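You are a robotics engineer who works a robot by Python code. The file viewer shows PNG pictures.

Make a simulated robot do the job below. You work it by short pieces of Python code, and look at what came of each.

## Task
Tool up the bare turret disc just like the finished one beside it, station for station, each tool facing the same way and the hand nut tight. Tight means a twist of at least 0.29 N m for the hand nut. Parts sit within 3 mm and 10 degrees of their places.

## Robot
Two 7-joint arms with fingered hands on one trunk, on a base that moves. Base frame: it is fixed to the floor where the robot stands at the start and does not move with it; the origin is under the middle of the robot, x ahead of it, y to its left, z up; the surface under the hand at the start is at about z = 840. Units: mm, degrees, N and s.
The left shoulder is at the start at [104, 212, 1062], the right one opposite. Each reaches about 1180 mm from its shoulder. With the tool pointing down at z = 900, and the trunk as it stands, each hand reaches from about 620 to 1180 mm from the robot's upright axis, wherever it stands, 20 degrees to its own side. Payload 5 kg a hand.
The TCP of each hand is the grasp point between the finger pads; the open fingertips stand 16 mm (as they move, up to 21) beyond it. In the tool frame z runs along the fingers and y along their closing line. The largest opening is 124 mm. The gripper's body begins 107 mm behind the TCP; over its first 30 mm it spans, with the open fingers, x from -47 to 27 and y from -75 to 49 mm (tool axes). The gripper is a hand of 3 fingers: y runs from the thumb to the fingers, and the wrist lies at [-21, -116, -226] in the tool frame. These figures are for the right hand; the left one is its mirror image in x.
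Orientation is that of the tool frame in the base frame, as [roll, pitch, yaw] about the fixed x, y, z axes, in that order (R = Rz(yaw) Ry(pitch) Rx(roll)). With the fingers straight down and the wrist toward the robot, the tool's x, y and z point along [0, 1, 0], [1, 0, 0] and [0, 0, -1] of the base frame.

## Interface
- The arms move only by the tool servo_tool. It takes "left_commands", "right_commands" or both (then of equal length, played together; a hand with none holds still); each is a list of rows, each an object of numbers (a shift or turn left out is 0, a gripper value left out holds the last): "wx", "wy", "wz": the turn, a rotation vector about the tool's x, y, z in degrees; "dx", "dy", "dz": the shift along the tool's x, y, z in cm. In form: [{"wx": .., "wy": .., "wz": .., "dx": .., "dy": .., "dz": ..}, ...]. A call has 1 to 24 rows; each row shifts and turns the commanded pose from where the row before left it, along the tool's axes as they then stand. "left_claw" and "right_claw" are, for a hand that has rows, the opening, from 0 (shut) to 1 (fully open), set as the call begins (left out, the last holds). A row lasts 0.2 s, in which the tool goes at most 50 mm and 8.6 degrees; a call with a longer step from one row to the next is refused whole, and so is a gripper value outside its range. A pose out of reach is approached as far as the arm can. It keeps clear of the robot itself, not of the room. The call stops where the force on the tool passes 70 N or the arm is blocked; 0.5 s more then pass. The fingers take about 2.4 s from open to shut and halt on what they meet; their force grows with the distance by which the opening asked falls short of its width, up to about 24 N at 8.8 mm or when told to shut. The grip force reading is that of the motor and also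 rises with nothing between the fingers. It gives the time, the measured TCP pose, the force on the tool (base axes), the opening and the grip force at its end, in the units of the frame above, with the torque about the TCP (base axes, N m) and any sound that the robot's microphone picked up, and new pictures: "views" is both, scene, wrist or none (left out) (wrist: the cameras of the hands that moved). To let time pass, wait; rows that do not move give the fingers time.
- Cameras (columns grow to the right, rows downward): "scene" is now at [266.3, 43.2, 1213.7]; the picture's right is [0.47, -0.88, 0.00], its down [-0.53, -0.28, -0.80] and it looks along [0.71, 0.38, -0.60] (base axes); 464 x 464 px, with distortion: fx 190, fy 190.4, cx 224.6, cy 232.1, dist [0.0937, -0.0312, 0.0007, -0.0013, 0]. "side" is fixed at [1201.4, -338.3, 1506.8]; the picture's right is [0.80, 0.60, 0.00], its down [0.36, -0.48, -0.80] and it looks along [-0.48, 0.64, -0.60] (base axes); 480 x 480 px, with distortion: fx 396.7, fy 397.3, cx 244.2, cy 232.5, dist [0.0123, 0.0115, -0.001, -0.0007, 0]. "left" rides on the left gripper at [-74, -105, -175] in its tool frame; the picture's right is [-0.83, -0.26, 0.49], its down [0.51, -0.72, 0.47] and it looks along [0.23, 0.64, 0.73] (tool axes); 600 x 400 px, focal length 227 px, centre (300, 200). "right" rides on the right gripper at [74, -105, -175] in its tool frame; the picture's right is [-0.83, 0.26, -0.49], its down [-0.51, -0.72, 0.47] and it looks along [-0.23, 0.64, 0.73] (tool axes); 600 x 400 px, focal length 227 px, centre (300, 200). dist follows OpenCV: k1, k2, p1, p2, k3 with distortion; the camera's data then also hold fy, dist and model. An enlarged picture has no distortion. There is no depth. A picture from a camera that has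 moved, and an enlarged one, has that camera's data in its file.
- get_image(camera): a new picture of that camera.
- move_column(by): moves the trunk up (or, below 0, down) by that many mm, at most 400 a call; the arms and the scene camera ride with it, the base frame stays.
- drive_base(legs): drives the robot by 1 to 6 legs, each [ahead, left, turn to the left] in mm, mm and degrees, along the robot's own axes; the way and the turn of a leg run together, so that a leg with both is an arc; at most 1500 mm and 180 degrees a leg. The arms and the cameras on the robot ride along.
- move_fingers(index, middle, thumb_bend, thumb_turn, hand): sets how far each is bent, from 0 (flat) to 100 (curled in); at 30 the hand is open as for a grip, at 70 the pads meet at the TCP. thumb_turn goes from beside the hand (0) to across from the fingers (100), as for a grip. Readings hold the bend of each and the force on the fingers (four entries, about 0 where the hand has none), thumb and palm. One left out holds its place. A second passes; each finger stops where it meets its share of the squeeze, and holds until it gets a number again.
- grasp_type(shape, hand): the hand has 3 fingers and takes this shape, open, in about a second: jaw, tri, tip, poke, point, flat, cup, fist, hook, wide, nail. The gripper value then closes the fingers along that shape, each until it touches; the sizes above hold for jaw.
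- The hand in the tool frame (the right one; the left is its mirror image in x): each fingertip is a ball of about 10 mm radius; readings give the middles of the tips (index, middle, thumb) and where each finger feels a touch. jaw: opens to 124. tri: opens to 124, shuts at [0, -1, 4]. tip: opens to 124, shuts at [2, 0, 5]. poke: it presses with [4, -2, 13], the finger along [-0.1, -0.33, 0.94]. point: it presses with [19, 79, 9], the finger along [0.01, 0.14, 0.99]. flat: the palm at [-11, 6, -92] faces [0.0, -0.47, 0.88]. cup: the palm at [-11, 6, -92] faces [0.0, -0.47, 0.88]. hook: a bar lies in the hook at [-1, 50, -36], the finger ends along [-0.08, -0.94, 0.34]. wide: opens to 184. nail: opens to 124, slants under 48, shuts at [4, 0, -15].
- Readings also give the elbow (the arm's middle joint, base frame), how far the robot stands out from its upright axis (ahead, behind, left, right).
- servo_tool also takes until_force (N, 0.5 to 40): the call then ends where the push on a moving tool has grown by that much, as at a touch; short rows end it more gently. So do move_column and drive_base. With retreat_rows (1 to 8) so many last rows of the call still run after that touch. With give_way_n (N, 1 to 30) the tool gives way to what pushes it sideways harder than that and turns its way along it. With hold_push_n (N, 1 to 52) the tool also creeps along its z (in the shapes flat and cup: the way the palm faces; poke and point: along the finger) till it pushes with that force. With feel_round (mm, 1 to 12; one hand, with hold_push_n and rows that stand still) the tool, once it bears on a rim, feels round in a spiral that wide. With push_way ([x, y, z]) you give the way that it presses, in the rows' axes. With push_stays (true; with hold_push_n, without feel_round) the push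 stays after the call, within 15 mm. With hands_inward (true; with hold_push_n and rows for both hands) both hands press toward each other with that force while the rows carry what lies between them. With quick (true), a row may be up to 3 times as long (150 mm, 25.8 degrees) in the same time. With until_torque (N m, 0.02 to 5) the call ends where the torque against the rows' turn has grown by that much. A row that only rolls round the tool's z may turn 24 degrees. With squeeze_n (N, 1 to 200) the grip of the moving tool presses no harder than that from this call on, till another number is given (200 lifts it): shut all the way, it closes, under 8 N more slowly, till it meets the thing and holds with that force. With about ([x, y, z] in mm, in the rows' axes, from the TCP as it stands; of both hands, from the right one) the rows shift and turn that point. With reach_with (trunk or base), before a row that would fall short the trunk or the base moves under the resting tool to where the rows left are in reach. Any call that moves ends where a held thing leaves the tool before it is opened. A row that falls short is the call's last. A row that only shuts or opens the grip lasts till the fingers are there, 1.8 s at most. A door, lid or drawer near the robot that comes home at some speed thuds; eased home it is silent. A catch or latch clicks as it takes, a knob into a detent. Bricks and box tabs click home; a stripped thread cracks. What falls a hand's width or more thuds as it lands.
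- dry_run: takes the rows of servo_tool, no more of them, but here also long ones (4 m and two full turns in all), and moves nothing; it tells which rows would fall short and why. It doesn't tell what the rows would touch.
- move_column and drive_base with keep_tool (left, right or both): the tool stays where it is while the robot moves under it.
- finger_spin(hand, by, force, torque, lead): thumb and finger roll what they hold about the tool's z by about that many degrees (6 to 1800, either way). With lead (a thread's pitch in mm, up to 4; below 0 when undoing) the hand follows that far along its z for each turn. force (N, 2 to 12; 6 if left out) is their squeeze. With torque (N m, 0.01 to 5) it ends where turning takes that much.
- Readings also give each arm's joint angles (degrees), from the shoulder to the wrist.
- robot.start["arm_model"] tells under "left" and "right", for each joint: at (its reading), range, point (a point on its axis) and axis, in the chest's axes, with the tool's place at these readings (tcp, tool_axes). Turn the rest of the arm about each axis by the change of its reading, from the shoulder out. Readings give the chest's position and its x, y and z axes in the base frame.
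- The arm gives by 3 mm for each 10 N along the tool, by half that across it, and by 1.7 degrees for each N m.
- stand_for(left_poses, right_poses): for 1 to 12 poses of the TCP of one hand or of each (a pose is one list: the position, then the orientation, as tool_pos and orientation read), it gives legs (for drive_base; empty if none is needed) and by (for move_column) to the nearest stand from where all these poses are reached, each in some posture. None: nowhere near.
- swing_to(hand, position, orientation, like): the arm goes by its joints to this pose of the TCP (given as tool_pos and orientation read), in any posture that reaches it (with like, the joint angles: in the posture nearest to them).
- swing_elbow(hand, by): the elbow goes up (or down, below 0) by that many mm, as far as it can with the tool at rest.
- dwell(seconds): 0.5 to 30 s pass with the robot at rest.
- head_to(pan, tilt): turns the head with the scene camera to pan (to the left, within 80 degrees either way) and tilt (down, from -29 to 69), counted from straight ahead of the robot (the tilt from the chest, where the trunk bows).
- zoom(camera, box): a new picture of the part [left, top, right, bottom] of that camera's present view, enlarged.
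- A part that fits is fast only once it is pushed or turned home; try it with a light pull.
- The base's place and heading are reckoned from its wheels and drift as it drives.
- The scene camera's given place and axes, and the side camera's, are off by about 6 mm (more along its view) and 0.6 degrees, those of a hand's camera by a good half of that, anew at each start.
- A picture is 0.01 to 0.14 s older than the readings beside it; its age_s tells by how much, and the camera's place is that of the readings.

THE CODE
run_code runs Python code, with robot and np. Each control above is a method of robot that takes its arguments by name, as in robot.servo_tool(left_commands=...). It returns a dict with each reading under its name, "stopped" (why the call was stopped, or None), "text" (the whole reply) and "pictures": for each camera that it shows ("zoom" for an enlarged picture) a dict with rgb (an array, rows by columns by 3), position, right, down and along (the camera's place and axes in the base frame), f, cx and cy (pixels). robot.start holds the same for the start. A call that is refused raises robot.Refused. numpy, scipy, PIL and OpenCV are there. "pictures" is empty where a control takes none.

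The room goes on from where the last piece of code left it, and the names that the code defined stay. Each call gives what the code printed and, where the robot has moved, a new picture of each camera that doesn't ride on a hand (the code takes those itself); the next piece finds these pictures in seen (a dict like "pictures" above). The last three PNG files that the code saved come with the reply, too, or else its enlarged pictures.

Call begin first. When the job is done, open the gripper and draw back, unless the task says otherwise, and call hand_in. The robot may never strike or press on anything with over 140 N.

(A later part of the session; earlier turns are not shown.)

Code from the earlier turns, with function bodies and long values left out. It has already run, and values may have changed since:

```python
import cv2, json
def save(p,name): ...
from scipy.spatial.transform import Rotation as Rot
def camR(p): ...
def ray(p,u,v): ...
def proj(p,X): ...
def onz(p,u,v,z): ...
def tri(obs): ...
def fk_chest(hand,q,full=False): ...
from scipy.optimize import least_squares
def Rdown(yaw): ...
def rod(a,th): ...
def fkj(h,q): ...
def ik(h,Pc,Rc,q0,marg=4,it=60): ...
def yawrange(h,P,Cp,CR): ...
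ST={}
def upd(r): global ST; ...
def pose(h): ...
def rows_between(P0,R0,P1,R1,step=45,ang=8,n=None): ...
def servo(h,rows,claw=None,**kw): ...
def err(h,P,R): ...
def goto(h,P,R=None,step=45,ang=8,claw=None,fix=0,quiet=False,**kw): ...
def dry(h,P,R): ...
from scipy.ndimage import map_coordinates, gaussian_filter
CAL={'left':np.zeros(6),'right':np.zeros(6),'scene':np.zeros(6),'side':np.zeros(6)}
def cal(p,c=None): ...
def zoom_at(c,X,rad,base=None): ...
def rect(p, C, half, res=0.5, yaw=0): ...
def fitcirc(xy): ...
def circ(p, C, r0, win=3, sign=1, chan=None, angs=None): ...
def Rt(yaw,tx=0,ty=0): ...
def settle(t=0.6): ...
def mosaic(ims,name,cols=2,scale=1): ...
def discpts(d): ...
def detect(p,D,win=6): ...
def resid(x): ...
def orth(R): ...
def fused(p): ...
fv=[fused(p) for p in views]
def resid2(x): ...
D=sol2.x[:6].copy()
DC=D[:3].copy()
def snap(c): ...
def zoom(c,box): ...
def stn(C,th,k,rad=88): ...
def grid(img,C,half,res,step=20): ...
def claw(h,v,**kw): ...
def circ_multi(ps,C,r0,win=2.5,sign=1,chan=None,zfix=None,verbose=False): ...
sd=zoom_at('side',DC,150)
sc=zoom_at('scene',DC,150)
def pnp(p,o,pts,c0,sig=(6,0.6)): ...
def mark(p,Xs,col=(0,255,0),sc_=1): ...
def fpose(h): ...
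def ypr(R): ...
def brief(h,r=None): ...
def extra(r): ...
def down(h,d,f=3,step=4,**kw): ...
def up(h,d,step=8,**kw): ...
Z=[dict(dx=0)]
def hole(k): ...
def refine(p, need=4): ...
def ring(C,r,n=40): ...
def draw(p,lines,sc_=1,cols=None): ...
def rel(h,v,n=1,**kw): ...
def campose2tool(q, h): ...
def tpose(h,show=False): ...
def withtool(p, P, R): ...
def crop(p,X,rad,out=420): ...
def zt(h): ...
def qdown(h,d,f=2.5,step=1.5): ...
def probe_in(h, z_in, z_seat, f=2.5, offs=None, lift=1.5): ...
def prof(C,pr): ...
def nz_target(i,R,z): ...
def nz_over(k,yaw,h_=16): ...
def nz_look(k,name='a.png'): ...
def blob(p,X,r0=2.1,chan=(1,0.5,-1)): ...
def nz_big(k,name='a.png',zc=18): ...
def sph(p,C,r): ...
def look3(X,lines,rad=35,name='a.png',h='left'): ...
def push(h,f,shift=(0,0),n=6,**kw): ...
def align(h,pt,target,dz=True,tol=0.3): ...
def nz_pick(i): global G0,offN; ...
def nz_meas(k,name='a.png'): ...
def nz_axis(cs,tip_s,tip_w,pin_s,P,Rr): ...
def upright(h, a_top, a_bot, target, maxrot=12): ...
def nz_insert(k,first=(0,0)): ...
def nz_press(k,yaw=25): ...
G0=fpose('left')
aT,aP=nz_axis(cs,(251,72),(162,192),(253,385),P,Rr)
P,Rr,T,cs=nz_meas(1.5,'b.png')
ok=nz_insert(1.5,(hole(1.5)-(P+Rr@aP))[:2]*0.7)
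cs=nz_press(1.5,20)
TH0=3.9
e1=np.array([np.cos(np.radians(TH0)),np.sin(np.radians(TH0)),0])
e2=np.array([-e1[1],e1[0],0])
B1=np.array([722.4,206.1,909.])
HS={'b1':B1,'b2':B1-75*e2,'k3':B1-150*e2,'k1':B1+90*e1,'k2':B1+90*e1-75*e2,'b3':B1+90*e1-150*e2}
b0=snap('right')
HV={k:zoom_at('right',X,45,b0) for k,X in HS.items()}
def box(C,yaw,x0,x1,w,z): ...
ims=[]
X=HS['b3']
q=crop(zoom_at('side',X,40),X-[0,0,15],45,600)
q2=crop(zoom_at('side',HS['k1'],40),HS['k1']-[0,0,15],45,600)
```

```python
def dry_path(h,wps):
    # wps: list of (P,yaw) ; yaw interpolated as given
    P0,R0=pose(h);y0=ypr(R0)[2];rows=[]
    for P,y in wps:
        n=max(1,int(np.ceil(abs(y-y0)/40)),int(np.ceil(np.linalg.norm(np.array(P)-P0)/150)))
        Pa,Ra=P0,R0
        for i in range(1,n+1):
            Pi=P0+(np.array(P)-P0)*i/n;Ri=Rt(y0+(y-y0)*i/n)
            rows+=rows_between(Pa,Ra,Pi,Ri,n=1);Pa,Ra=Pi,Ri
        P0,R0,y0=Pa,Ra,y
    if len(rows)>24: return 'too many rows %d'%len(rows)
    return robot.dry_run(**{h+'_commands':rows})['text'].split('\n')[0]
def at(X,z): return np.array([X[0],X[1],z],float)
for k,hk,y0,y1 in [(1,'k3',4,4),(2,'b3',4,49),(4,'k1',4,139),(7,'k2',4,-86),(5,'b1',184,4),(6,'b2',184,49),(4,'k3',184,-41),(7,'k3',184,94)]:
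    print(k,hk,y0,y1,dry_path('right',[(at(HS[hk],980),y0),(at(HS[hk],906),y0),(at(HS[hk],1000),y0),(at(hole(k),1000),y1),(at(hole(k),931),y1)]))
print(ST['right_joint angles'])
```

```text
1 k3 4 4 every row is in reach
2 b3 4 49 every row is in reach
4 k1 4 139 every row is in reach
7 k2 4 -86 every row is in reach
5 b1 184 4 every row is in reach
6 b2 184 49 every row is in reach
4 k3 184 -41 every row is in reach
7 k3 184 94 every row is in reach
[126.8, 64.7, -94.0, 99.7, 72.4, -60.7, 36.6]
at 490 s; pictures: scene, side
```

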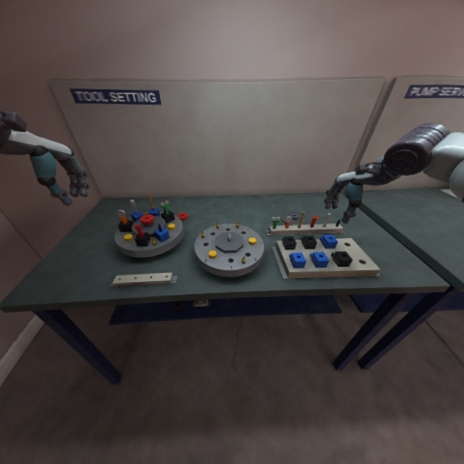

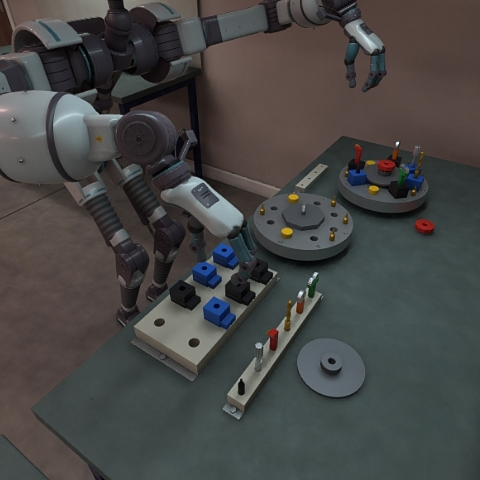

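```python
def goyaw(h,P,y1,tx=0,step=40,**kw):
    # go with the yaw turning the way its numbers say (no shortest-way flip)
    global YAW
    P0,R0=pose(h);y0=ypr(R0)[2];y0+=360*np.round((YAW[h]-y0)/360)
    n=max(1,int(np.ceil(abs(y1-y0)/80)));P=np.array(P,float)
    rows=[];Pa,Ra=P0,R0
    for i in range(1,n+1):
        Pi=P0+(P-P0)*i/n;Ri=Rt(y0+(y1-y0)*i/n,tx);rows+=rows_between(Pa,Ra,Pi,Ri,step,7);Pa,Ra=Pi,Ri
    for i in range(0,len(rows),24):
        r=servo(h,rows[i:i+24],**kw)
        if r['stopped']: break
    YAW[h]=y1
    e,a=err(h,P,Rt(y1,tx))
    if np.linalg.norm(e)>5 or np.linalg.norm(a)>2 or r['stopped']: print('goyaw err',e,a);raise Exception('did not arrive')
    return r
YAW={'right':4,'left':0}
def holder_lines(P,R):
    # P: middle of the top face at the bore, R: holder axes (x toward the tongue, z up)
    L=[box([0,0],0,-21,20,18,0),box([0,0],0,-21,20,18,-34),box([0,0],0,20,35,16,-20),ring([0,0,-34-SH],9.5),ring([0,0,0],6.3)]
    return [P+l@R.T for l in L]
SH=25
def Rz(a): return Rot.from_euler('z',a,degrees=True).as_matrix()
def h_pick(hk,yaw,tx=-2):
    global G0,HP,HR
    X=HS[hk];P0=pose('right')[0]
    if P0[2]<985: goto('right',at(P0,1000),None,quiet=True)
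    goyaw('right',at(X,1000),yaw,tx,claw=0.47)
    R=Rt(yaw,tx);cen=X-0.5*e1
    goto('right',at(cen,935),R,step=15,quiet=True);settle()
    P,Rr=fpose('right');d=at(cen,906.5)-P
    servo('right',rows_between(P,Rr,at(cen,925),R,5,2));settle(0.5)
    P,Rr=fpose('right')
    r=down('right',P[2]-906.5,4,3)
    if r['stopped']: raise Exception('touched early')
    r=servo('right',Z*8,claw=0.0,squeeze_n=20);extra(r);brief('right')
    G0=fpose('right');HP=G0[1].T@(X-G0[0]);HR=G0[1].T@Rz(TH0);print('holder in tool',HP,'yaw',ypr(G0[1]))
def h_show(name='a.png',rad=50,pose_=None,extra_lines=[],zc=-25,size=540):
    P,Rr=fpose('right') if pose_ is None else pose_
    X=P+Rr@HP;ps_=[zoom_at(c,X+[0,0,zc],rad) for c in('side','scene','right')]
    ps_[2]=withtool(ps_[2],P,Rr)
    if pose_ is not None: ps_[1]=refine(ps_[1],3)[0]
    cs=[crop(p,X+[0,0,zc],rad,size) for p in ps_]
    for q in cs: q['rgb']=np.clip(q['rgb']*1.6,0,255)
    mosaic([draw(p,holder_lines(X,Rr@HR)+extra_lines) for p in cs],name,3);return cs
h_pick('k3',TH0)
up('right',10,2);brief('right');r=up('right',40,5);extra(r);brief('right');settle()
cs=h_show()
```

```text
right [731.9, 56.0, 904.0] [-2.2  0.   3.9] F [-1.1, 0.3, 0.1] M [0.0, 0.0, -0.02] open 58.1 gf 0.0 ff [0.0, 0.0, 0.1, 0.0, 0.0, 0.0] tips [[12.1, 39.2, 4.9], [-11.4, 39.1, 4.4], [0.3, -40.0, 3.9]]
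  > right_touch: [[12.0, 19.6, 4.9], [-12.5, 20.0, 4.5], [0.2, -21.7, 3.5]]
right [731.5, 56.1, 905.1] [-2.1  0.   4. ] F [-0.3, 1.0, 0.0] M [0.0, -0.02, 0.01] open 35.7 gf 20.0 ff [10.3, 8.0, 0.0, 0.0, 18.1, 0.0] tips [[11.9, 26.1, 5.0], [-13.3, 27.4, 4.7], [-0.2, -29.1, 3.3]]
holder in tool [ 0.23  1.33 -4.26] yaw [-2.13  0.01  4.04]
right [732.9, 56.1, 915.2] [-2.1  0.1  3.8] F [-0.7, 0.4, -4.1] M [0.02, 0.01, 0.03] open 35.2 gf 20.2 ff [10.0, 7.6, 0.1, 0.0, 17.7, 0.0] tips [[11.9, 26.1, 5.0], [-13.3, 27.4, 4.7], [-0.2, -29.1, 3.3]]
  > right_touch: [[12.4, 18.5, 4.9], [-13.1, 18.6, 4.4], [0.2, -22.6, 4.3]]
right [732.8, 55.9, 955.7] [-2.1  0.1  3.8] F [-0.2, 0.2, -4.6] M [0.01, 0.05, 0.01] open 35.2 gf 20.4 ff [10.1, 7.7, 0.1, 0.0, 17.7, 0.0] tips [[11.9, 26.1, 5.0], [-13.3, 27.4, 4.7], [-0.2, -29.1, 3.3]]
at 505 s; pictures: scene, side, a.png
```

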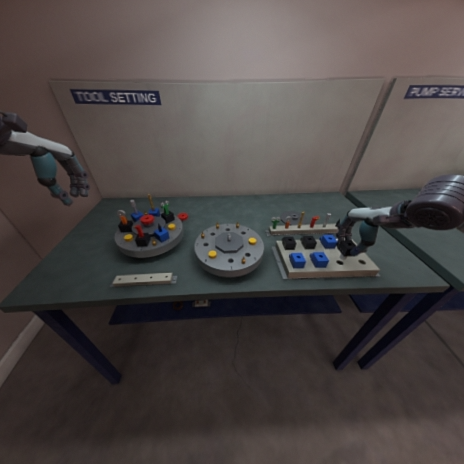

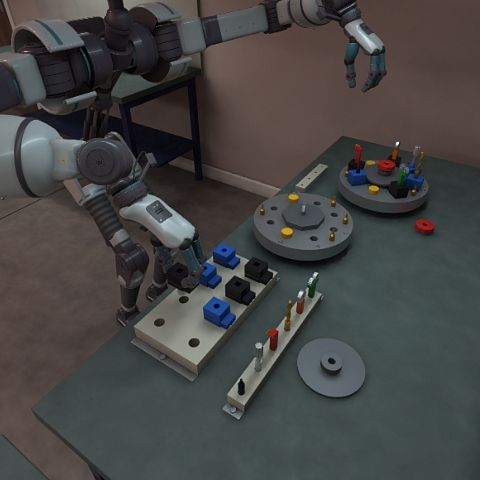

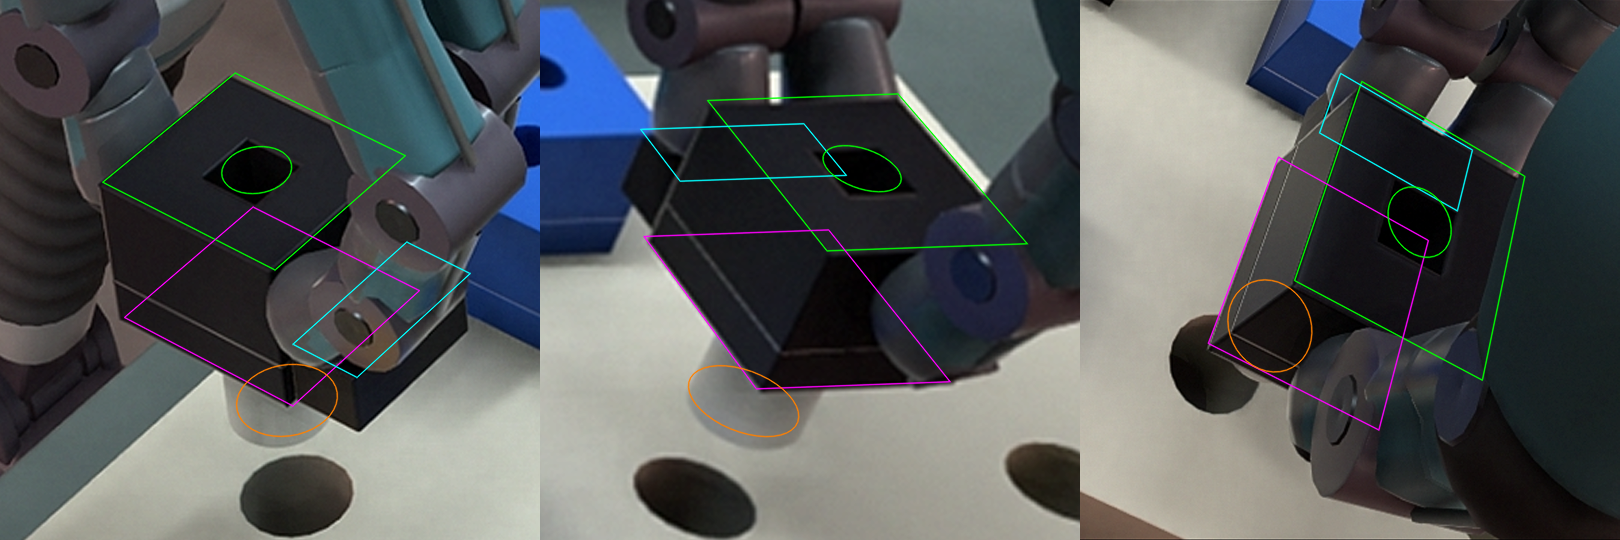

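```python
def box_edges(x0,x1,y0,y1,z0,z1):
    E=[];X=[x0,x1];Y=[y0,y1];Zz=[z0,z1]
    for i in (0,1):
        for j in (0,1):
            E.append(((x0,Y[i],Zz[j]),(x1,Y[i],Zz[j]),[(0,2*i-1,0),(0,0,2*j-1)]))
            E.append(((X[i],y0,Zz[j]),(X[i],y1,Zz[j]),[(2*i-1,0,0),(0,0,2*j-1)]))
            E.append(((X[i],Y[j],z0),(X[i],Y[j],z1),[(2*i-1,0,0),(0,2*j-1,0)]))
    return E
def hit_box(o,X,b):
    # does the segment from X to o pass through the box b (shrunk a little)?
    lo=np.array(b[0::2])+0.3;hi=np.array(b[1::2])-0.3;d=o-X;d=np.where(np.abs(d)<1e-9,1e-9,d)
    t0=(lo-X)/d;t1=(hi-X)/d;tn=np.minimum(t0,t1).max(1);tf=np.maximum(t0,t1).min(1)
    return (tf>np.maximum(tn,0))&(tn<1)
def model_pts(M,o,ds=2.0):
    Ps=[];Ts=[]
    for b in M.get('boxes',[]):
        for a,c,ns in box_edges(*b):
            a=np.array(a,float);c=np.array(c,float)
            if max(np.dot(n,o-(a+c)/2) for n in ns)<=0: continue
            L=np.linalg.norm(c-a);t=np.arange(1.5,L-1.4,ds)/L
            Ps+=list(a+np.outer(t,c-a));Ts+=[(c-a)/L]*len(t)
    for a,c in M.get('lines',[]):
        a=np.array(a,float);c=np.array(c,float);L=np.linalg.norm(c-a);t=np.arange(1.5,L-1.4,ds*0.7)/L
        Ps+=list(a+np.outer(t,c-a));Ts+=[(c-a)/L]*len(t)
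    az=np.arctan2(o[1],o[0])
    for r,z,part in M.get('rings',[]):
        an={'all':np.linspace(0,2*np.pi,int(2*np.pi*r/ds*1.3),endpoint=False),'near':az+np.linspace(-1.4,1.4,max(5,int(3*r/ds*1.5))),'far':az+np.pi+np.linspace(-1.4,1.4,max(5,int(3*r/ds*1.5)))}[part]
        Ps+=list(np.c_[r*np.cos(an),r*np.sin(an),np.full(len(an),z)]);Ts+=list(np.c_[-np.sin(an),np.cos(an),0*an])
    for r,z0,z1 in M.get('cyls',[]):
        for sg in (-1,1):
            zz=np.arange(z0+1,z1-0.9,ds*0.6)
            Ps+=list(np.c_[np.full(len(zz),r*np.cos(az+sg*np.pi/2)),np.full(len(zz),r*np.sin(az+sg*np.pi/2)),zz]);Ts+=[np.array([0,0,1.])]*len(zz)
    Ps=np.array(Ps);Ts=np.array(Ts);vis=np.ones(len(Ps),bool)
    for b in M.get('boxes',[])+M.get('occ',[]): vis&=~hit_box(o,Ps,b)
    return Ps[vis],Ts[vis]
def finger_caps(h,P,R):
    tips=np.array(ST[h+'_fingertips']);C=[]
    for i,t in enumerate(tips):
        if t[2]<-30: continue
        if i<2: ch=[t,t+[0,10,-16],t+[0,24,-44],np.array([t[0],35,-100])]
        else: ch=[t,t+[0,-10,-26],t+[0,-20,-55],np.array([0,-45,-110])]
        for a,b,r in zip(ch[:-1],ch[1:],(11,14,18)):
            for s_ in np.linspace(0,1,5): C.append((P+R@(a+(b-a)*s_),r if s_>0 or r>11 else 10.5))
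    return C
def fit_model(ps,M,P,R,caps=[],wins=(2.5,1.5,1.0,0.7),sig=(3,3),verbose=True):
    P=np.array(P,float);R=np.array(R,float);P0,R0=P.copy(),R.copy()
    ps=[cal(p) for p in ps];gs=[np.log(gaussian_filter(p['rgb'].astype(float),(0.7,0.7,0))+12) for p in ps]
    for win in wins:
        ob=[]
        for p,g in zip(ps,gs):
            o=R.T@(p['position']-P);X,T=model_pts(M,o);W=P+X@R.T
            vis=np.ones(len(W),bool);d=p['position']-W;L=np.linalg.norm(d,axis=1);d/=L[:,None]
            for c,r in caps:
                t=((c-W)*d).sum(1);dist=np.linalg.norm(W+d*t[:,None]-c,axis=1);vis&=~((dist<r)&(t>2))
            X,T,W=X[vis],T[vis],W[vis]
            uv=proj(p,W);tt=proj(p,W+T@R.T*0.5)-uv;tl=np.linalg.norm(tt,axis=1);tt/=tl[:,None];nn=np.c_[-tt[:,1],tt[:,0]]
            s_=p['f']/((P-p['position'])@p['along']);rr=np.linspace(-win,win,31)*s_
            H,Wd=g.shape[:2];ok=(uv[:,0]>8)&(uv[:,0]<Wd-8)&(uv[:,1]>8)&(uv[:,1]<H-8)&(tl>0.12*s_)
            X,uv,nn,tt=X[ok],uv[ok],nn[ok],tt[ok]
            if len(X)==0: continue
            G=0
            for ch in range(3):
                I=0
                for k in (-0.5,0,0.5):
                    S=uv[:,None,:]+nn[:,None,:]*rr[None,:,None]+tt[:,None,:]*k*s_
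                    I=I+map_coordinates(g[...,ch],[S[...,1],S[...,0]],order=1,mode='nearest')/3
                G=G+np.gradient(I,rr/s_,axis=1)**2
            G=np.sqrt(G);k=(G*np.exp(-0.5*(rr/s_/win/0.9)**2)).argmax(1);gm=G[np.arange(len(k)),k]
            ok=(k>0)&(k<30)&(gm>0.12)
            ob.append((p,X[ok],uv[ok]+nn[ok]*rr[k[ok]][:,None],nn[ok],s_,np.minimum(1,gm[ok]/0.4)))
        def res(x):
            Rn=Rot.from_rotvec(np.radians(x[3:])).as_matrix()@R0;Pn=P0+x[:3]
            return np.concatenate([((proj(p,Pn+X@Rn.T)-m)*nn).sum(1)/s_*w for p,X,m,nn,s_,w in ob]+[x[:3]/sig[0]*0.3,x[3:]/sig[1]*0.3])
        x0=np.r_[P-P0,np.degrees(Rot.from_matrix(R@R0.T).as_rotvec())]
        so=least_squares(res,x0,loss='cauchy',f_scale=max(0.2,win/4));P=P0+so.x[:3];R=Rot.from_rotvec(np.radians(so.x[3:])).as_matrix()@R0
    if verbose: print('fit shift',so.x[:3],'turn',so.x[3:],'n',[len(o[1]) for o in ob],'median res %.2f'%np.median(np.abs(so.fun)))
    return P,R,ob
def show_fit(ps,M,P,R,name,X,rad,size=540,extra_lines=[],gain=1.6):
    ims=[]
    for p in ps:
        q=crop(p,X,rad,size);q['rgb']=np.clip(q['rgb']*gain,0,255);im=draw(q,extra_lines,cols=[(0,255,255)]) 
        Xm,_=model_pts(M,R.T@(q['position']-P),1.5)
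        for u,v in proj(q,P+Xm@R.T): cv2.circle(im,(int(round(u*16)),int(round(v*16))),14,(0,255,0),-1,cv2.LINE_AA,4)
        ims.append(im)
    mosaic(ims,name,len(ims))
SH=26
def holder_model(black,shank=True):
    M=dict(boxes=[(-20,20,-18,18,-34,0),(20,34,-16,16,-34,-20)],rings=[],lines=[],cyls=[])
    if shank: M['rings'].append((9.4,-34-SH,'near'));M['cyls'].append((9.5,-34-SH,-34))
    if black: s_=6.6;c=[(-s_,-s_,0),(s_,-s_,0),(s_,s_,0),(-s_,s_,0)];M['lines']+=[(c[i],c[(i+1)%4]) for i in range(4)]
    else: M['rings'].append((6.3,0,'all'))
    return M
def h_over(k,yaw,tx=-2):
    P0=pose('right')[0];goto('right',at(P0,1030),None,step=20,quiet=True)
    R=Rt(yaw,tx);tg=hole(k)+[0,0,34+SH+10]-R@HP
    goyaw('right',at(tg,1030),yaw,tx,step=30)
    goto('right',tg,R,step=12,quiet=True);settle();brief('right')
def h_fit(k,black,name='a.png',use=('side','scene','right')):
    global HP,HR
    P,Rr,n=tpose('right',True);X=P+Rr@HP
    ps_={c:zoom_at(c,X-[0,0,30],55) for c in use};ps_['right']=withtool(ps_['right'],P,Rr)
    if 'scene' in ps_: ps_['scene'],ns=refine(ps_['scene'],3)
    M=holder_model(black);ps_=list(ps_.values())
    Pf,Rf,ob=fit_model(ps_,M,X,Rr@HR,finger_caps('right',P,Rr))
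    HP=Rr.T@(Pf-P);HR=Rr.T@Rf
    bot=Pf+Rf@[0,0,-34-SH];want=(D[3]+45*(k-1)+180)
    print('shank end',bot,'hole',hole(k),'tilt',np.degrees(Rf[:2,2]),'yaw err',(np.degrees(np.arctan2(Rf[1,0],Rf[0,0]))-want+180)%360-180)
    show_fit(ps_,M,Pf,Rf,name,Pf-[0,0,32],52,extra_lines=[ring(hole(k),10)])
h_over(1,TH0)
h_fit(1,True)
```

```text
right [705.3, 434.5, 965.7] [-1.9 -0.3  3.9] F [-0.7, 0.4, -4.6] M [-0.01, -0.02, -0.02] open 34.9 gf 19.9 ff [10.0, 7.8, 0.0, 0.0, 17.8, 0.1] tips [[11.9, 26.1, 5.0], [-13.3, 27.4, 4.7], [-0.2, -29.1, 3.3]]
tpose 3 [704.7  434.14 965.83] [-1.93 -0.31  3.97] reading [705.3, 434.5, 965.7]
fit shift [-1.07 -0.16 -1.  ] turn [-0.63 -0.64  0.7 ] n [219, 128, 150] median res 0.16
shank end [705.24 433.94 909.14] hole [708.15 435.54 899.79] tilt [-0.42  0.32] yaw err 0.609145306514165
at 512 s; pictures: scene, side, a.png
```

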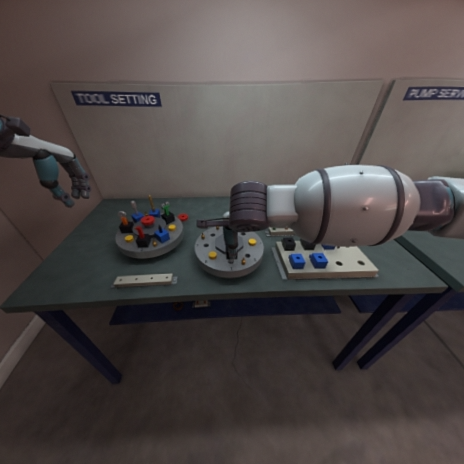

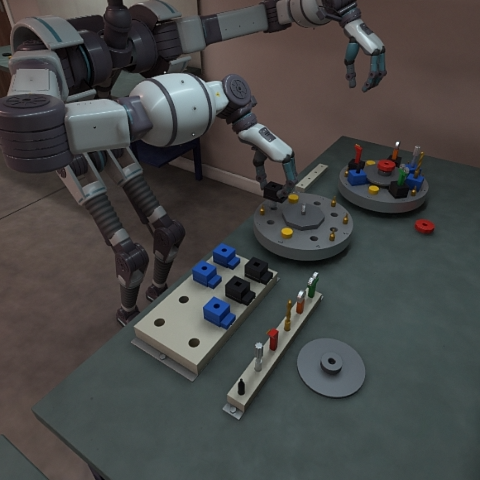

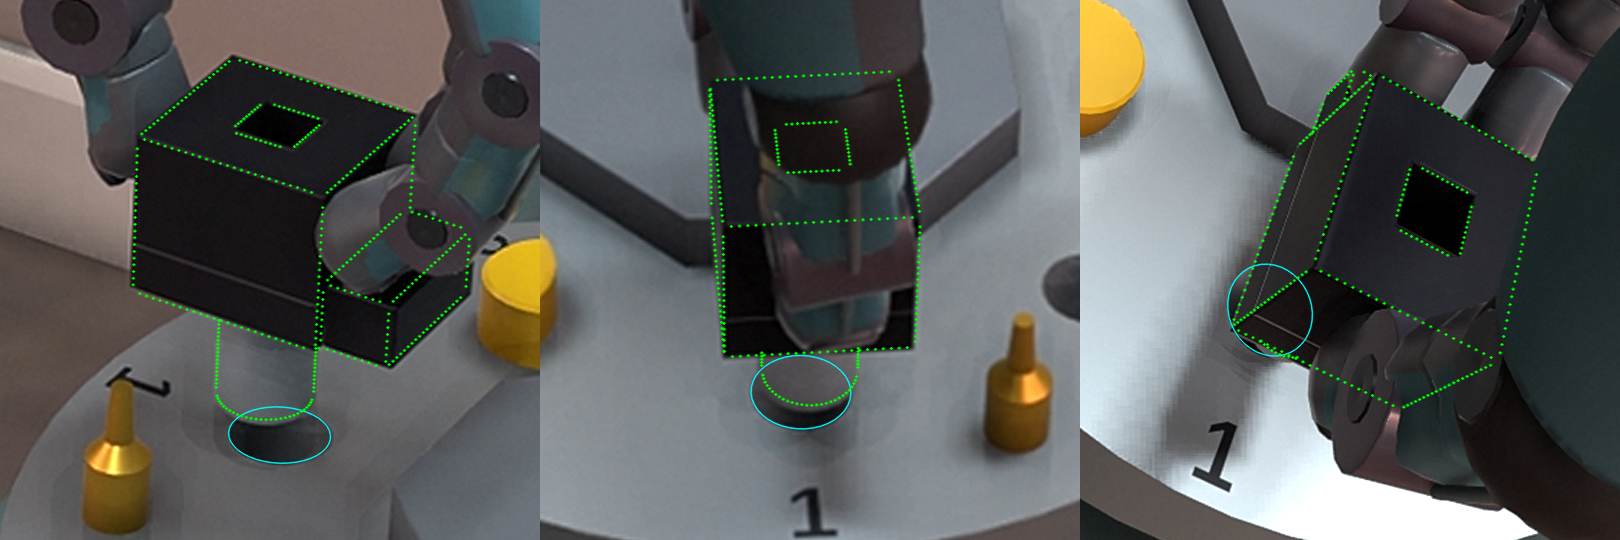

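```python
SH=27
def h_align(k,hgt=4):
    want=Rz(D[3]+45*(k-1)+180);R1=want@HR.T;bot=HP+HR@np.array([0,0,-34-SH])
    P,Rr,n=tpose('right');tg=hole(k)+[0,0,hgt]
    servo('right',rows_between(P,Rr,tg-R1@bot,R1,4,1.5));settle()
    P,Rr=align('right',bot,tg);print('rot err',np.degrees(Rot.from_matrix(R1@Rr.T).as_rotvec()))
    return P,Rr
def h_insert(k):
    P,Rr=h_align(k);zs=zt('right')-((P+Rr@HP)[2]-933.8);print('seat z',zs)
    offs=[(0,0)]+[(0.8*np.cos(a),0.8*np.sin(a)) for a in np.radians([0,120,240,60,180,300])]
    ok=probe_in('right',zs+SH-4,zs,f=3.5,offs=offs,lift=2)
    P,Rr,n=tpose('right');print('ok',ok,'top',P+Rr@HP);brief('right')
    return ok,zs
ok,zs=h_insert(1)
cs=h_show(pose_=tpose('right')[:2])
```

```text
aligned [708.25 435.78 903.54] target [708.15 435.54 903.79] n 3 [-1.43 -0.8   3.45]
rot err [-0.14 -0.1  -0.1 ]
seat z 930.5621097031697
  try [0. 0.] -> [709.7, 436.2, 930.9] F [-0.2, -0.2, -4.2] open 34.9 stop
ok True top [708.78 435.95 934.01]
right [709.7, 436.2, 930.9] [-1.5 -0.8  3.5] F [-0.2, -0.2, -4.2] M [-0.01, 0.03, -0.01] open 34.9 gf 20.0 ff [10.4, 8.5, 0.0, 0.0, 19.6, 0.1] tips [[11.5, 26.4, 4.7], [-12.3, 25.0, 3.9], [0.0, -30.1, 3.1]]
at 519 s; pictures: scene, side, a.png
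```

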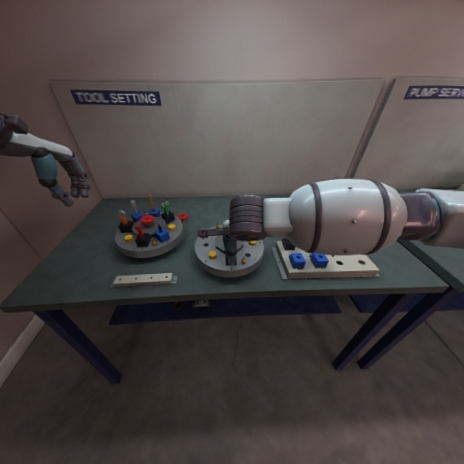

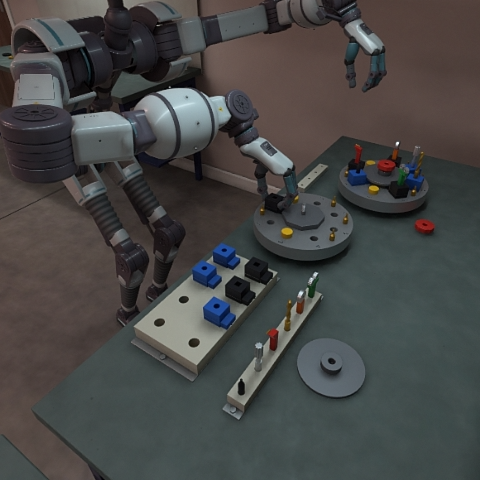

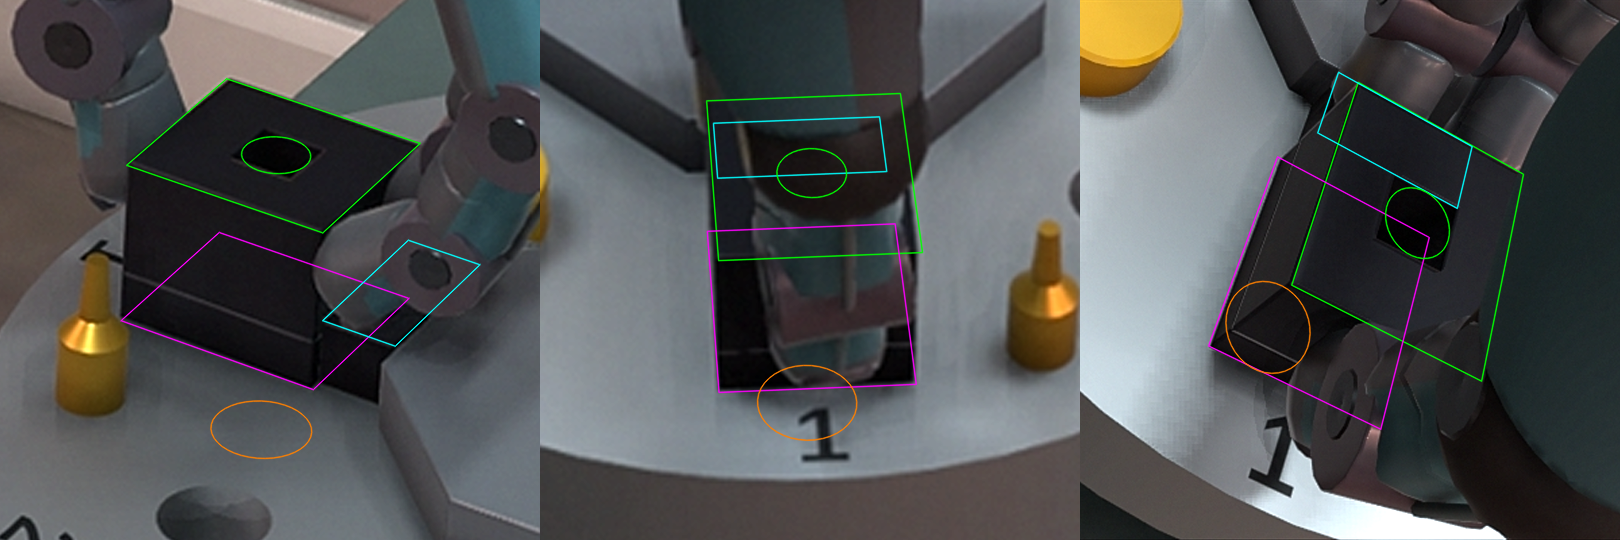

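```python
def h_release():
    r=push('right',3,n=4)
    r=servo('right',Z*2,claw=0.42);extra(r);brief('right')
    up('right',20,5);goto('right',at(pose('right')[0],1010),None,step=20,quiet=True)
h_release()
h_pick('b3',TH0)
up('right',10,2);r=up('right',40,5);brief('right')
h_over(2,TH0+45)
h_fit(2,False)
```

```text
push 3 TCP [709.9 436.  930.4] F [-0.79, -2.06, -1.66] [-0.5, -1.8, -0.3] index [733.91 450.17 925.7 ] [12.6 24.7  5.5]
right [709.9, 435.9, 930.5] [-1.5 -0.9  3.6] F [-0.5, 0.0, 0.5] M [-0.02, 0.01, -0.02] open 51.0 gf 0.1 ff [0.0, 0.1, 0.1, 0.1, 0.0, 0.0] tips [[12.6, 36.1, 5.2], [-11.7, 36.2, 4.6], [-0.4, -36.5, 4.5]]
right [821.8, 61.8, 905.7] [-2.1 -0.1  3.7] F [-0.3, -0.3, 1.0] M [0.05, -0.02, -0.01] open 56.1 gf 0.0 ff [0.0, 0.0, 0.0, 0.1, 0.0, 0.1] tips [[12.6, 39.0, 4.3], [-11.7, 39.2, 5.1], [-0.3, -38.6, 4.4]]
  > right_touch: [[11.5, 20.3, 4.6], [-12.6, 20.0, 3.7], [-0.1, -21.1, 4.4]]
right [821.9, 62.1, 905.8] [-2.1 -0.1  3.7] F [1.7, 1.1, -0.9] M [0.05, -0.04, 0.0] open 33.8 gf 20.1 ff [10.6, 8.3, 0.1, 0.0, 18.0, 0.0] tips [[11.3, 27.2, 5.2], [-12.6, 26.7, 4.5], [-0.3, -28.2, 4.3]]
holder in tool [-0.18  0.95 -3.06] yaw [-2.12 -0.1   3.78]
right [822.6, 60.9, 957.1] [-2.  -0.1  3.9] F [-1.0, 0.1, -5.9] M [-0.02, -0.01, 0.02] open 33.3 gf 20.3 ff [10.1, 8.0, 0.0, 0.1, 18.3, 0.0] tips [[12.0, 25.5, 6.4], [-12.6, 26.7, 4.5], [-0.3, -28.2, 4.3]]
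right [737.6, 373.7, 967.4] [-1.7  0.2 49.1] F [-0.2, 0.0, -4.4] M [0.0, 0.05, 0.01] open 33.2 gf 20.7 ff [10.1, 8.1, 0.1, 0.0, 18.0, 0.1] tips [[12.0, 25.5, 6.4], [-12.6, 26.7, 4.5], [-0.3, -28.2, 4.3]]
tpose 2 [736.72 374.09 967.14] [-1.68  0.2  49.09] reading [737.6, 373.7, 967.4]
fit shift [-0.53 -0.75 -0.83] turn [-0.03 -0.41  0.61] n [218, 200, 144] median res 0.17
shank end [737.26 373.29 908.4 ] hole [738.12 375.23 899.79] tilt [-0.36  0.56] yaw err 0.891236140520391
at 545 s; pictures: scene, side, a.png
```

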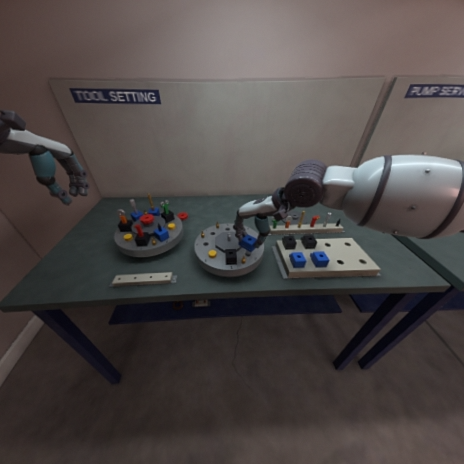

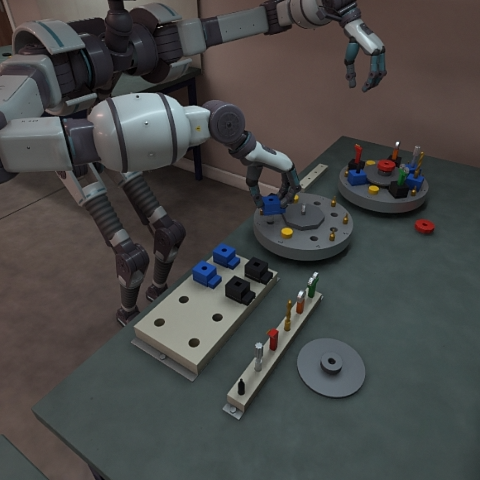

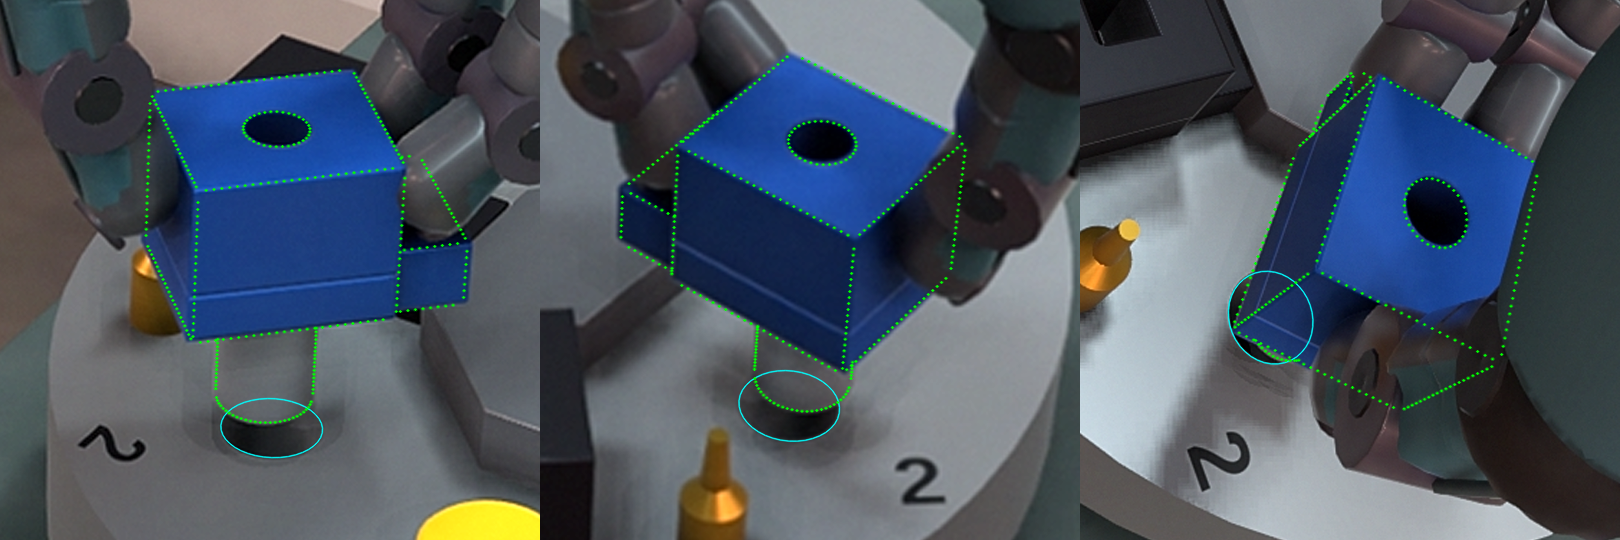

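```python
rv=[refine(p)[0] for p in fv]
def octa(a,z): 
    rr=a/np.cos(np.pi/8);c=[(rr*np.cos(t),rr*np.sin(t),z) for t in np.radians(22.5+45*np.arange(8))];return [(c[i],c[(i+1)%8]) for i in range(8)]
RD=Rz(D[3])
def edge_obs(p,g,W,T,win,s_):
    uv=proj(p,W);tt=proj(p,W+T*0.5)-uv;tl=np.linalg.norm(tt,axis=1);tt/=tl[:,None];nn=np.c_[-tt[:,1],tt[:,0]]
    rr=np.linspace(-win,win,41)*s_;H,Wd=g.shape[:2];ok=(uv[:,0]>8)&(uv[:,0]<Wd-8)&(uv[:,1]>8)&(uv[:,1]<H-8)&(tl>0.1*s_)
    idx=np.where(ok)[0];uv,nn,tt=uv[ok],nn[ok],tt[ok];G=0
    if len(idx)==0: return idx,uv,nn,np.zeros(0)
    for ch in range(3):
        I=0
        for k in (-0.5,0,0.5):
            S=uv[:,None,:]+nn[:,None,:]*rr[None,:,None]+tt[:,None,:]*k*s_
            I=I+map_coordinates(g[...,ch],[S[...,1],S[...,0]],order=1,mode='nearest')/3
        G=G+np.gradient(gaussian_filter(I,(0,1.5),mode='nearest'),rr/s_,axis=1)**2
    G=np.sqrt(G);k=(G*np.exp(-0.5*(rr/s_/win/1.2)**2)).argmax(1);gm=G[np.arange(len(k)),k];ok=(k>0)&(k<40)&(gm>0.1)
    return idx[ok],uv[ok]+nn[ok]*rr[k[ok]][:,None],nn[ok],np.minimum(1,gm[ok]/0.3)
def lin(p): return gaussian_filter(np.sqrt(p['rgb'].astype(float))/4,(0.6,0.6,0))
def fit_dims(mk,x0,ps):
    x=np.array(x0,float)
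    for win in (3,1.5,1):
        ob=[]
        for p in ps:
            W,T=mk(x);s_=p['f']/((DC-p['position'])@p['along']);ob.append((p,s_)+edge_obs(p,lin(p),W,T,win,s_))
        so=least_squares(lambda y:np.concatenate([((proj(p,mk(y)[0][i])-m)*nn).sum(1)/s_*w for p,s_,i,m,nn,w in ob if len(i)]),x,loss='cauchy',f_scale=0.2);x=so.x
    return x,np.median(np.abs(so.fun))
def mk_oct(x):
    W=[];T=[]
    for a,b in octa(x[0],x[1]):
        a=np.array(a);b=np.array(b);t=np.linspace(0.1,0.9,10);W+=list(a+np.outer(t,b-a));T+=[(b-a)/np.linalg.norm(b-a)]*10
    return DC+np.array(W)@RD.T,np.array(T)@RD.T
def mk_rim(x):
    an=np.linspace(0,2*np.pi,120,endpoint=False);return DC+np.c_[x[0]*np.cos(an),x[0]*np.sin(an),0*an],np.c_[-np.sin(an),np.cos(an),0*an]
print('hub',fit_dims(mk_oct,[53,13],rv+[cal(sd),cal(sc)]));print('rim',fit_dims(mk_rim,[129.5],rv))
```

```text
hub (array([51.86, 14.32]), np.float64(0.06532448568664341))
rim (array([130.02]), np.float64(0.0521407609550195))
at 545 s; pictures: none, as the robot has not moved
```

```python
OPEN=[2,4,5,6,7];SEATED={1:(True,hole(1)+[0,0,34],Rz(D[3]+180))};PLATE=[False]
def circ_pts(C,r,n):
    an=np.linspace(0,2*np.pi,n,endpoint=False);return np.array(C)+np.c_[r*np.cos(an),r*np.sin(an),0*an],np.c_[-np.sin(an),np.cos(an),0*an]
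def landmarks(o):
    L=[circ_pts(DC,130.0,200)]
    if not PLATE[0]: L+=[mk_oct([51.86,14.3]),circ_pts([795.85,441.55,945.8],4.95,12)]
    L+=[circ_pts(hole(k),10.03,24) for k in OPEN]
    for k,(blk,P,R) in SEATED.items():
        X,T=model_pts(holder_model(blk,False),R.T@(o-P),3);m=X[:,2]>-1
        L.append((P+X[m]@R.T,T[m]@R.T))
    W=np.vstack([l[0] for l in L]);T=np.vstack([l[1] for l in L]);vis=np.ones(len(W),bool)
    for k,(blk,P,R) in SEATED.items(): vis&=~hit_box(R.T@(o-P),(W-P)@R,(-20,20,-18,18,-34,0))
    return W[vis],T[vis]
def refine2(p,caps=[],sig=None,verbose=False):
    if sig is None: sig=(0.7,0.07) if p['cam'] in('left','right') else (1.5,0.12)
    c0=CAL[p['cam']].copy();c=c0.copy();q=cal(p,c);g=lin(p)
    W,T=landmarks(q['position']);d=q['position']-W;d/=np.linalg.norm(d,axis=1)[:,None];vis=np.ones(len(W),bool)
    for cc,r in caps:
        t=((cc-W)*d).sum(1);vis&=~((np.linalg.norm(W+d*t[:,None]-cc,axis=1)<r)&(t>2))
    W,T=W[vis],T[vis];s_=q['f']/((DC-q['position'])@q['along'])
    for win in (3,1.8,1.0):
        i,m,nn,w=edge_obs(cal(p,c),g,W,T,win,s_)
        if len(i)<15: return cal(p,c0),0
        def f(c): return np.r_[((proj(cal(p,c),W[i])-m)*nn).sum(1)/s_*w,(c-c0)[:3]/sig[0]*0.3,(c-c0)[3:]/sig[1]*0.3]
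        so=least_squares(f,c,loss='cauchy',f_scale=max(0.2,win/5));c=so.x
    good=int((np.abs(so.fun[:-6])<0.25).sum())
    if verbose: print('refine2',p['cam'],c-c0,len(i),good)
    return cal(p,c),good
def hand_caps(h):
    P,R=pose(h);return [(c,r+2) for c,r in finger_caps(h,P,R)]+[(P+R@np.array([0,0,15.]),32)]
def tpose(h,show=False):
    p=zoom_at(h,DC+[0,0,10],135);q,n=refine2(p,hand_caps(h),verbose=show)
    P,R=campose2tool(q,h)
    if show: print('tpose',n,P,ypr(R),'reading',ST[h+'_tool_pos'])
    return P,R,n
_refine=refine
def refine(p,need=3): 
    return refine2(p,hand_caps('right')+hand_caps('left')) if not p.get('iscal') else (p,0)
for i in range(2): tpose('right',True)
print(campose2tool(_refine(zoom_at('right',DC,125),2)[0],'right')[0])
h_fit(2,False)
```

```text
refine2 right [ 0.57  0.53 -0.91 -0.05  0.09  0.03] 249 207
tpose 207 [736.37 373.39 967.72] [-1.67  0.14 49.18] reading [737.6, 373.7, 967.4]
refine2 right [ 0.48  0.52 -0.9  -0.05  0.08  0.03] 249 203
tpose 203 [736.35 373.41 967.69] [-1.67  0.15 49.17] reading [737.6, 373.7, 967.4]
[736.32 373.74 967.57]
refine2 right [ 0.5   0.55 -0.88 -0.05  0.08  0.03] 249 203
tpose 203 [736.36 373.41 967.67] [-1.67  0.15 49.18] reading [737.6, 373.7, 967.4]
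fit shift [ 0.46  0.29 -0.48] turn [-0.1  -0.2   0.08] n [216, 198, 144] median res 0.18
shank end [737.53 372.82 908.45] hole [738.12 375.23 899.79] tilt [-0.51  0.63] yaw err 1.0544642946443332
at 545 s; pictures: a.png
```

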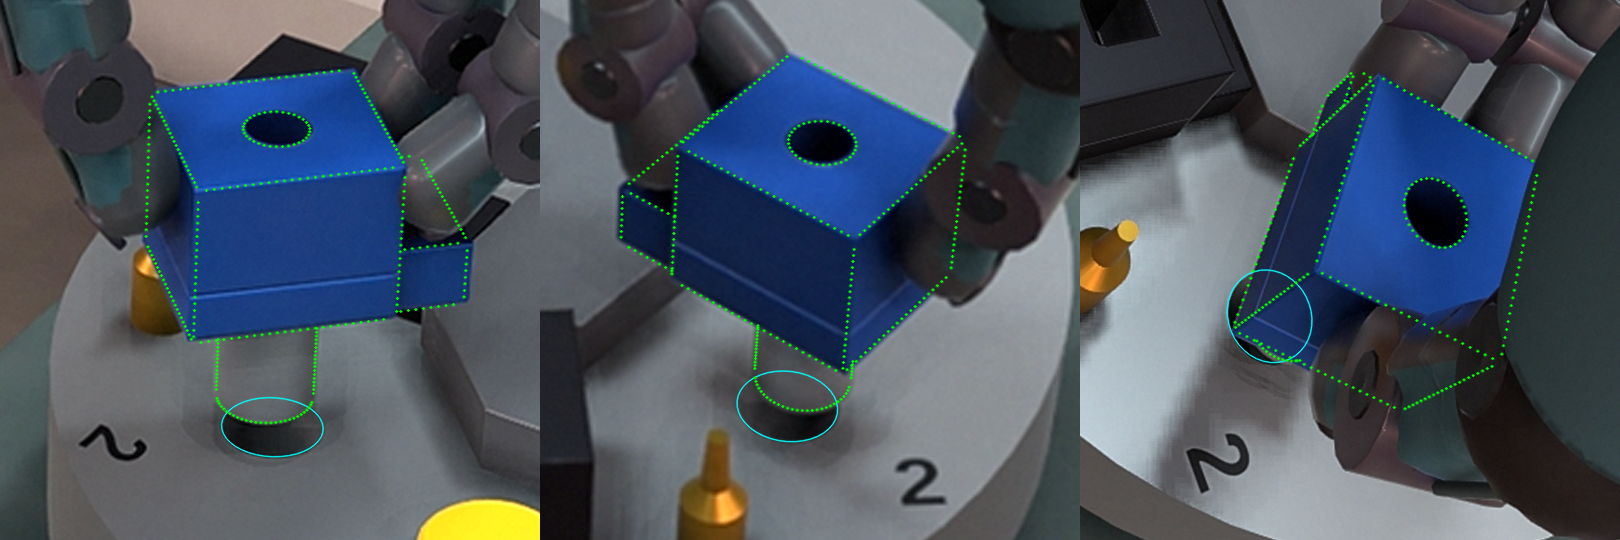

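```python
def seat(k,black):
    OPEN.remove(k);SEATED[k]=(black,hole(k)+[0,0,34],Rz(D[3]+45*(k-1)+180))
ok,zs=h_insert(2)
if ok and zt('right')<zs+1.5:
    h_release();seat(2,False)
    X=HS['b1'];goyaw('right',at(X,1030),TH0+120,-2,claw=0.47);print(ST['right_joint angles'],ST['right_elbow'])
    goyaw('right',at(X,1010),TH0+180,-2);print(ST['right_joint angles'],ST['right_elbow'],ST['chest position'])
else: cs=h_show(pose_=tpose('right')[:2])
```

```text
aligned [738.47 374.76 903.32] target [738.12 375.23 903.79] n 199 [-1.88 -0.58 48.02]
rot err [0.01 0.1  0.11]
seat z 931.0782072919163
  try [0. 0.] -> [739.0, 376.8, 932.7] F [1.3, -0.1, -4.4] open 33.1 free
ok True top [738.7  375.46 933.52]
right [739.0, 376.8, 932.7] [-1.9 -0.5 47.9] F [1.3, -0.1, -4.4] M [-0.02, -0.04, -0.04] open 33.1 gf 19.8 ff [11.1, 8.4, 0.1, 0.0, 19.0, 0.1] tips [[12.5, 26.4, 4.7], [-12.6, 26.7, 4.5], [0.2, -29.1, 4.2]]
at 555 s; pictures: scene, side, a.png
```

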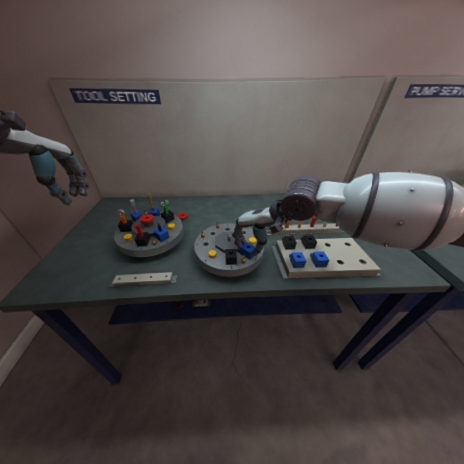

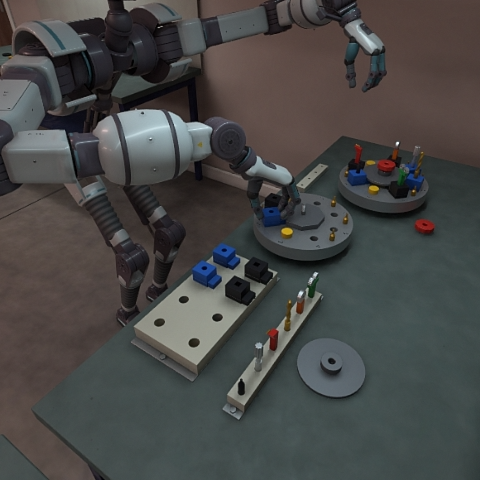

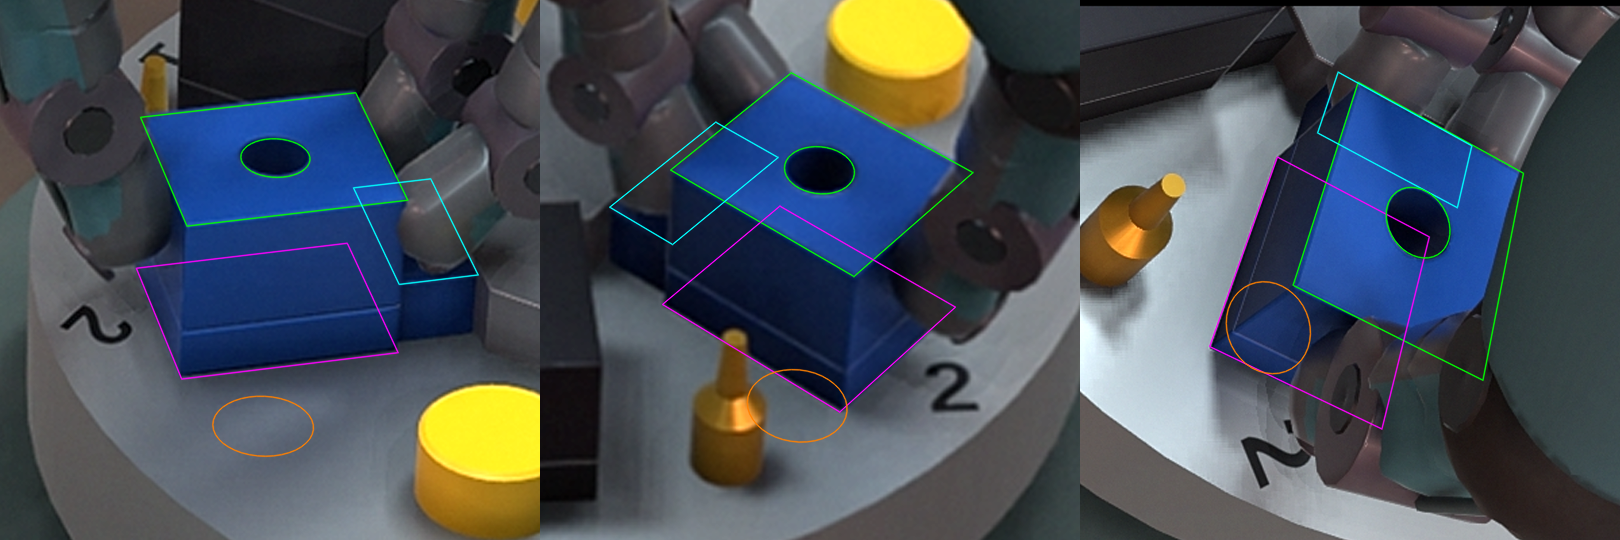

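```python
def h_finish(k,black):
    r=qdown('right',5,5,1);P,Rr,n=tpose('right');top=P+Rr@HP;print('top',top,'stop' if r['stopped'] else 'free')
    if top[2]>935.3: raise Exception('not seated')
    h_release();seat(k,black)
h_finish(2,False)
X=HS['b1'];goyaw('right',at(X,1030),TH0+120,-2,claw=0.47);print(ST['right_joint angles'],ST['right_elbow'])
goyaw('right',at(X,1010),TH0+180,-2);print(ST['right_joint angles'],ST['right_elbow'],ST['chest position'])
```

```text
top [738.44 375.39 933.37] stop
push 3 TCP [739.2 376.8 932.6] F [-0.29, 0.24, -2.26] [-1.3, -1.7, -0.4] index [747.7  404.89 928.87] [12.5 26.4  4.7]
right [739.1, 376.8, 932.6] [-1.9 -0.5 47.9] F [-0.3, 0.6, -0.2] M [-0.02, 0.01, 0.01] open 49.8 gf 0.1 ff [0.1, 0.0, 0.0, 0.1, 0.1, 0.1] tips [[13.3, 35.0, 5.4], [-11.9, 35.5, 5.3], [-1.0, -37.7, 3.6]]
[117.0, 50.0, -78.7, 85.9, 127.0, -95.3, -83.2] [434.8, -114.0, 1188.8]
[130.0, 37.6, -103.0, 80.6, 124.3, -114.9, -136.7] [493.6, -34.9, 1262.8] [77.0, 441.0, 1211.7]
at 568 s; pictures: scene, side, 1159_zoom.png
```

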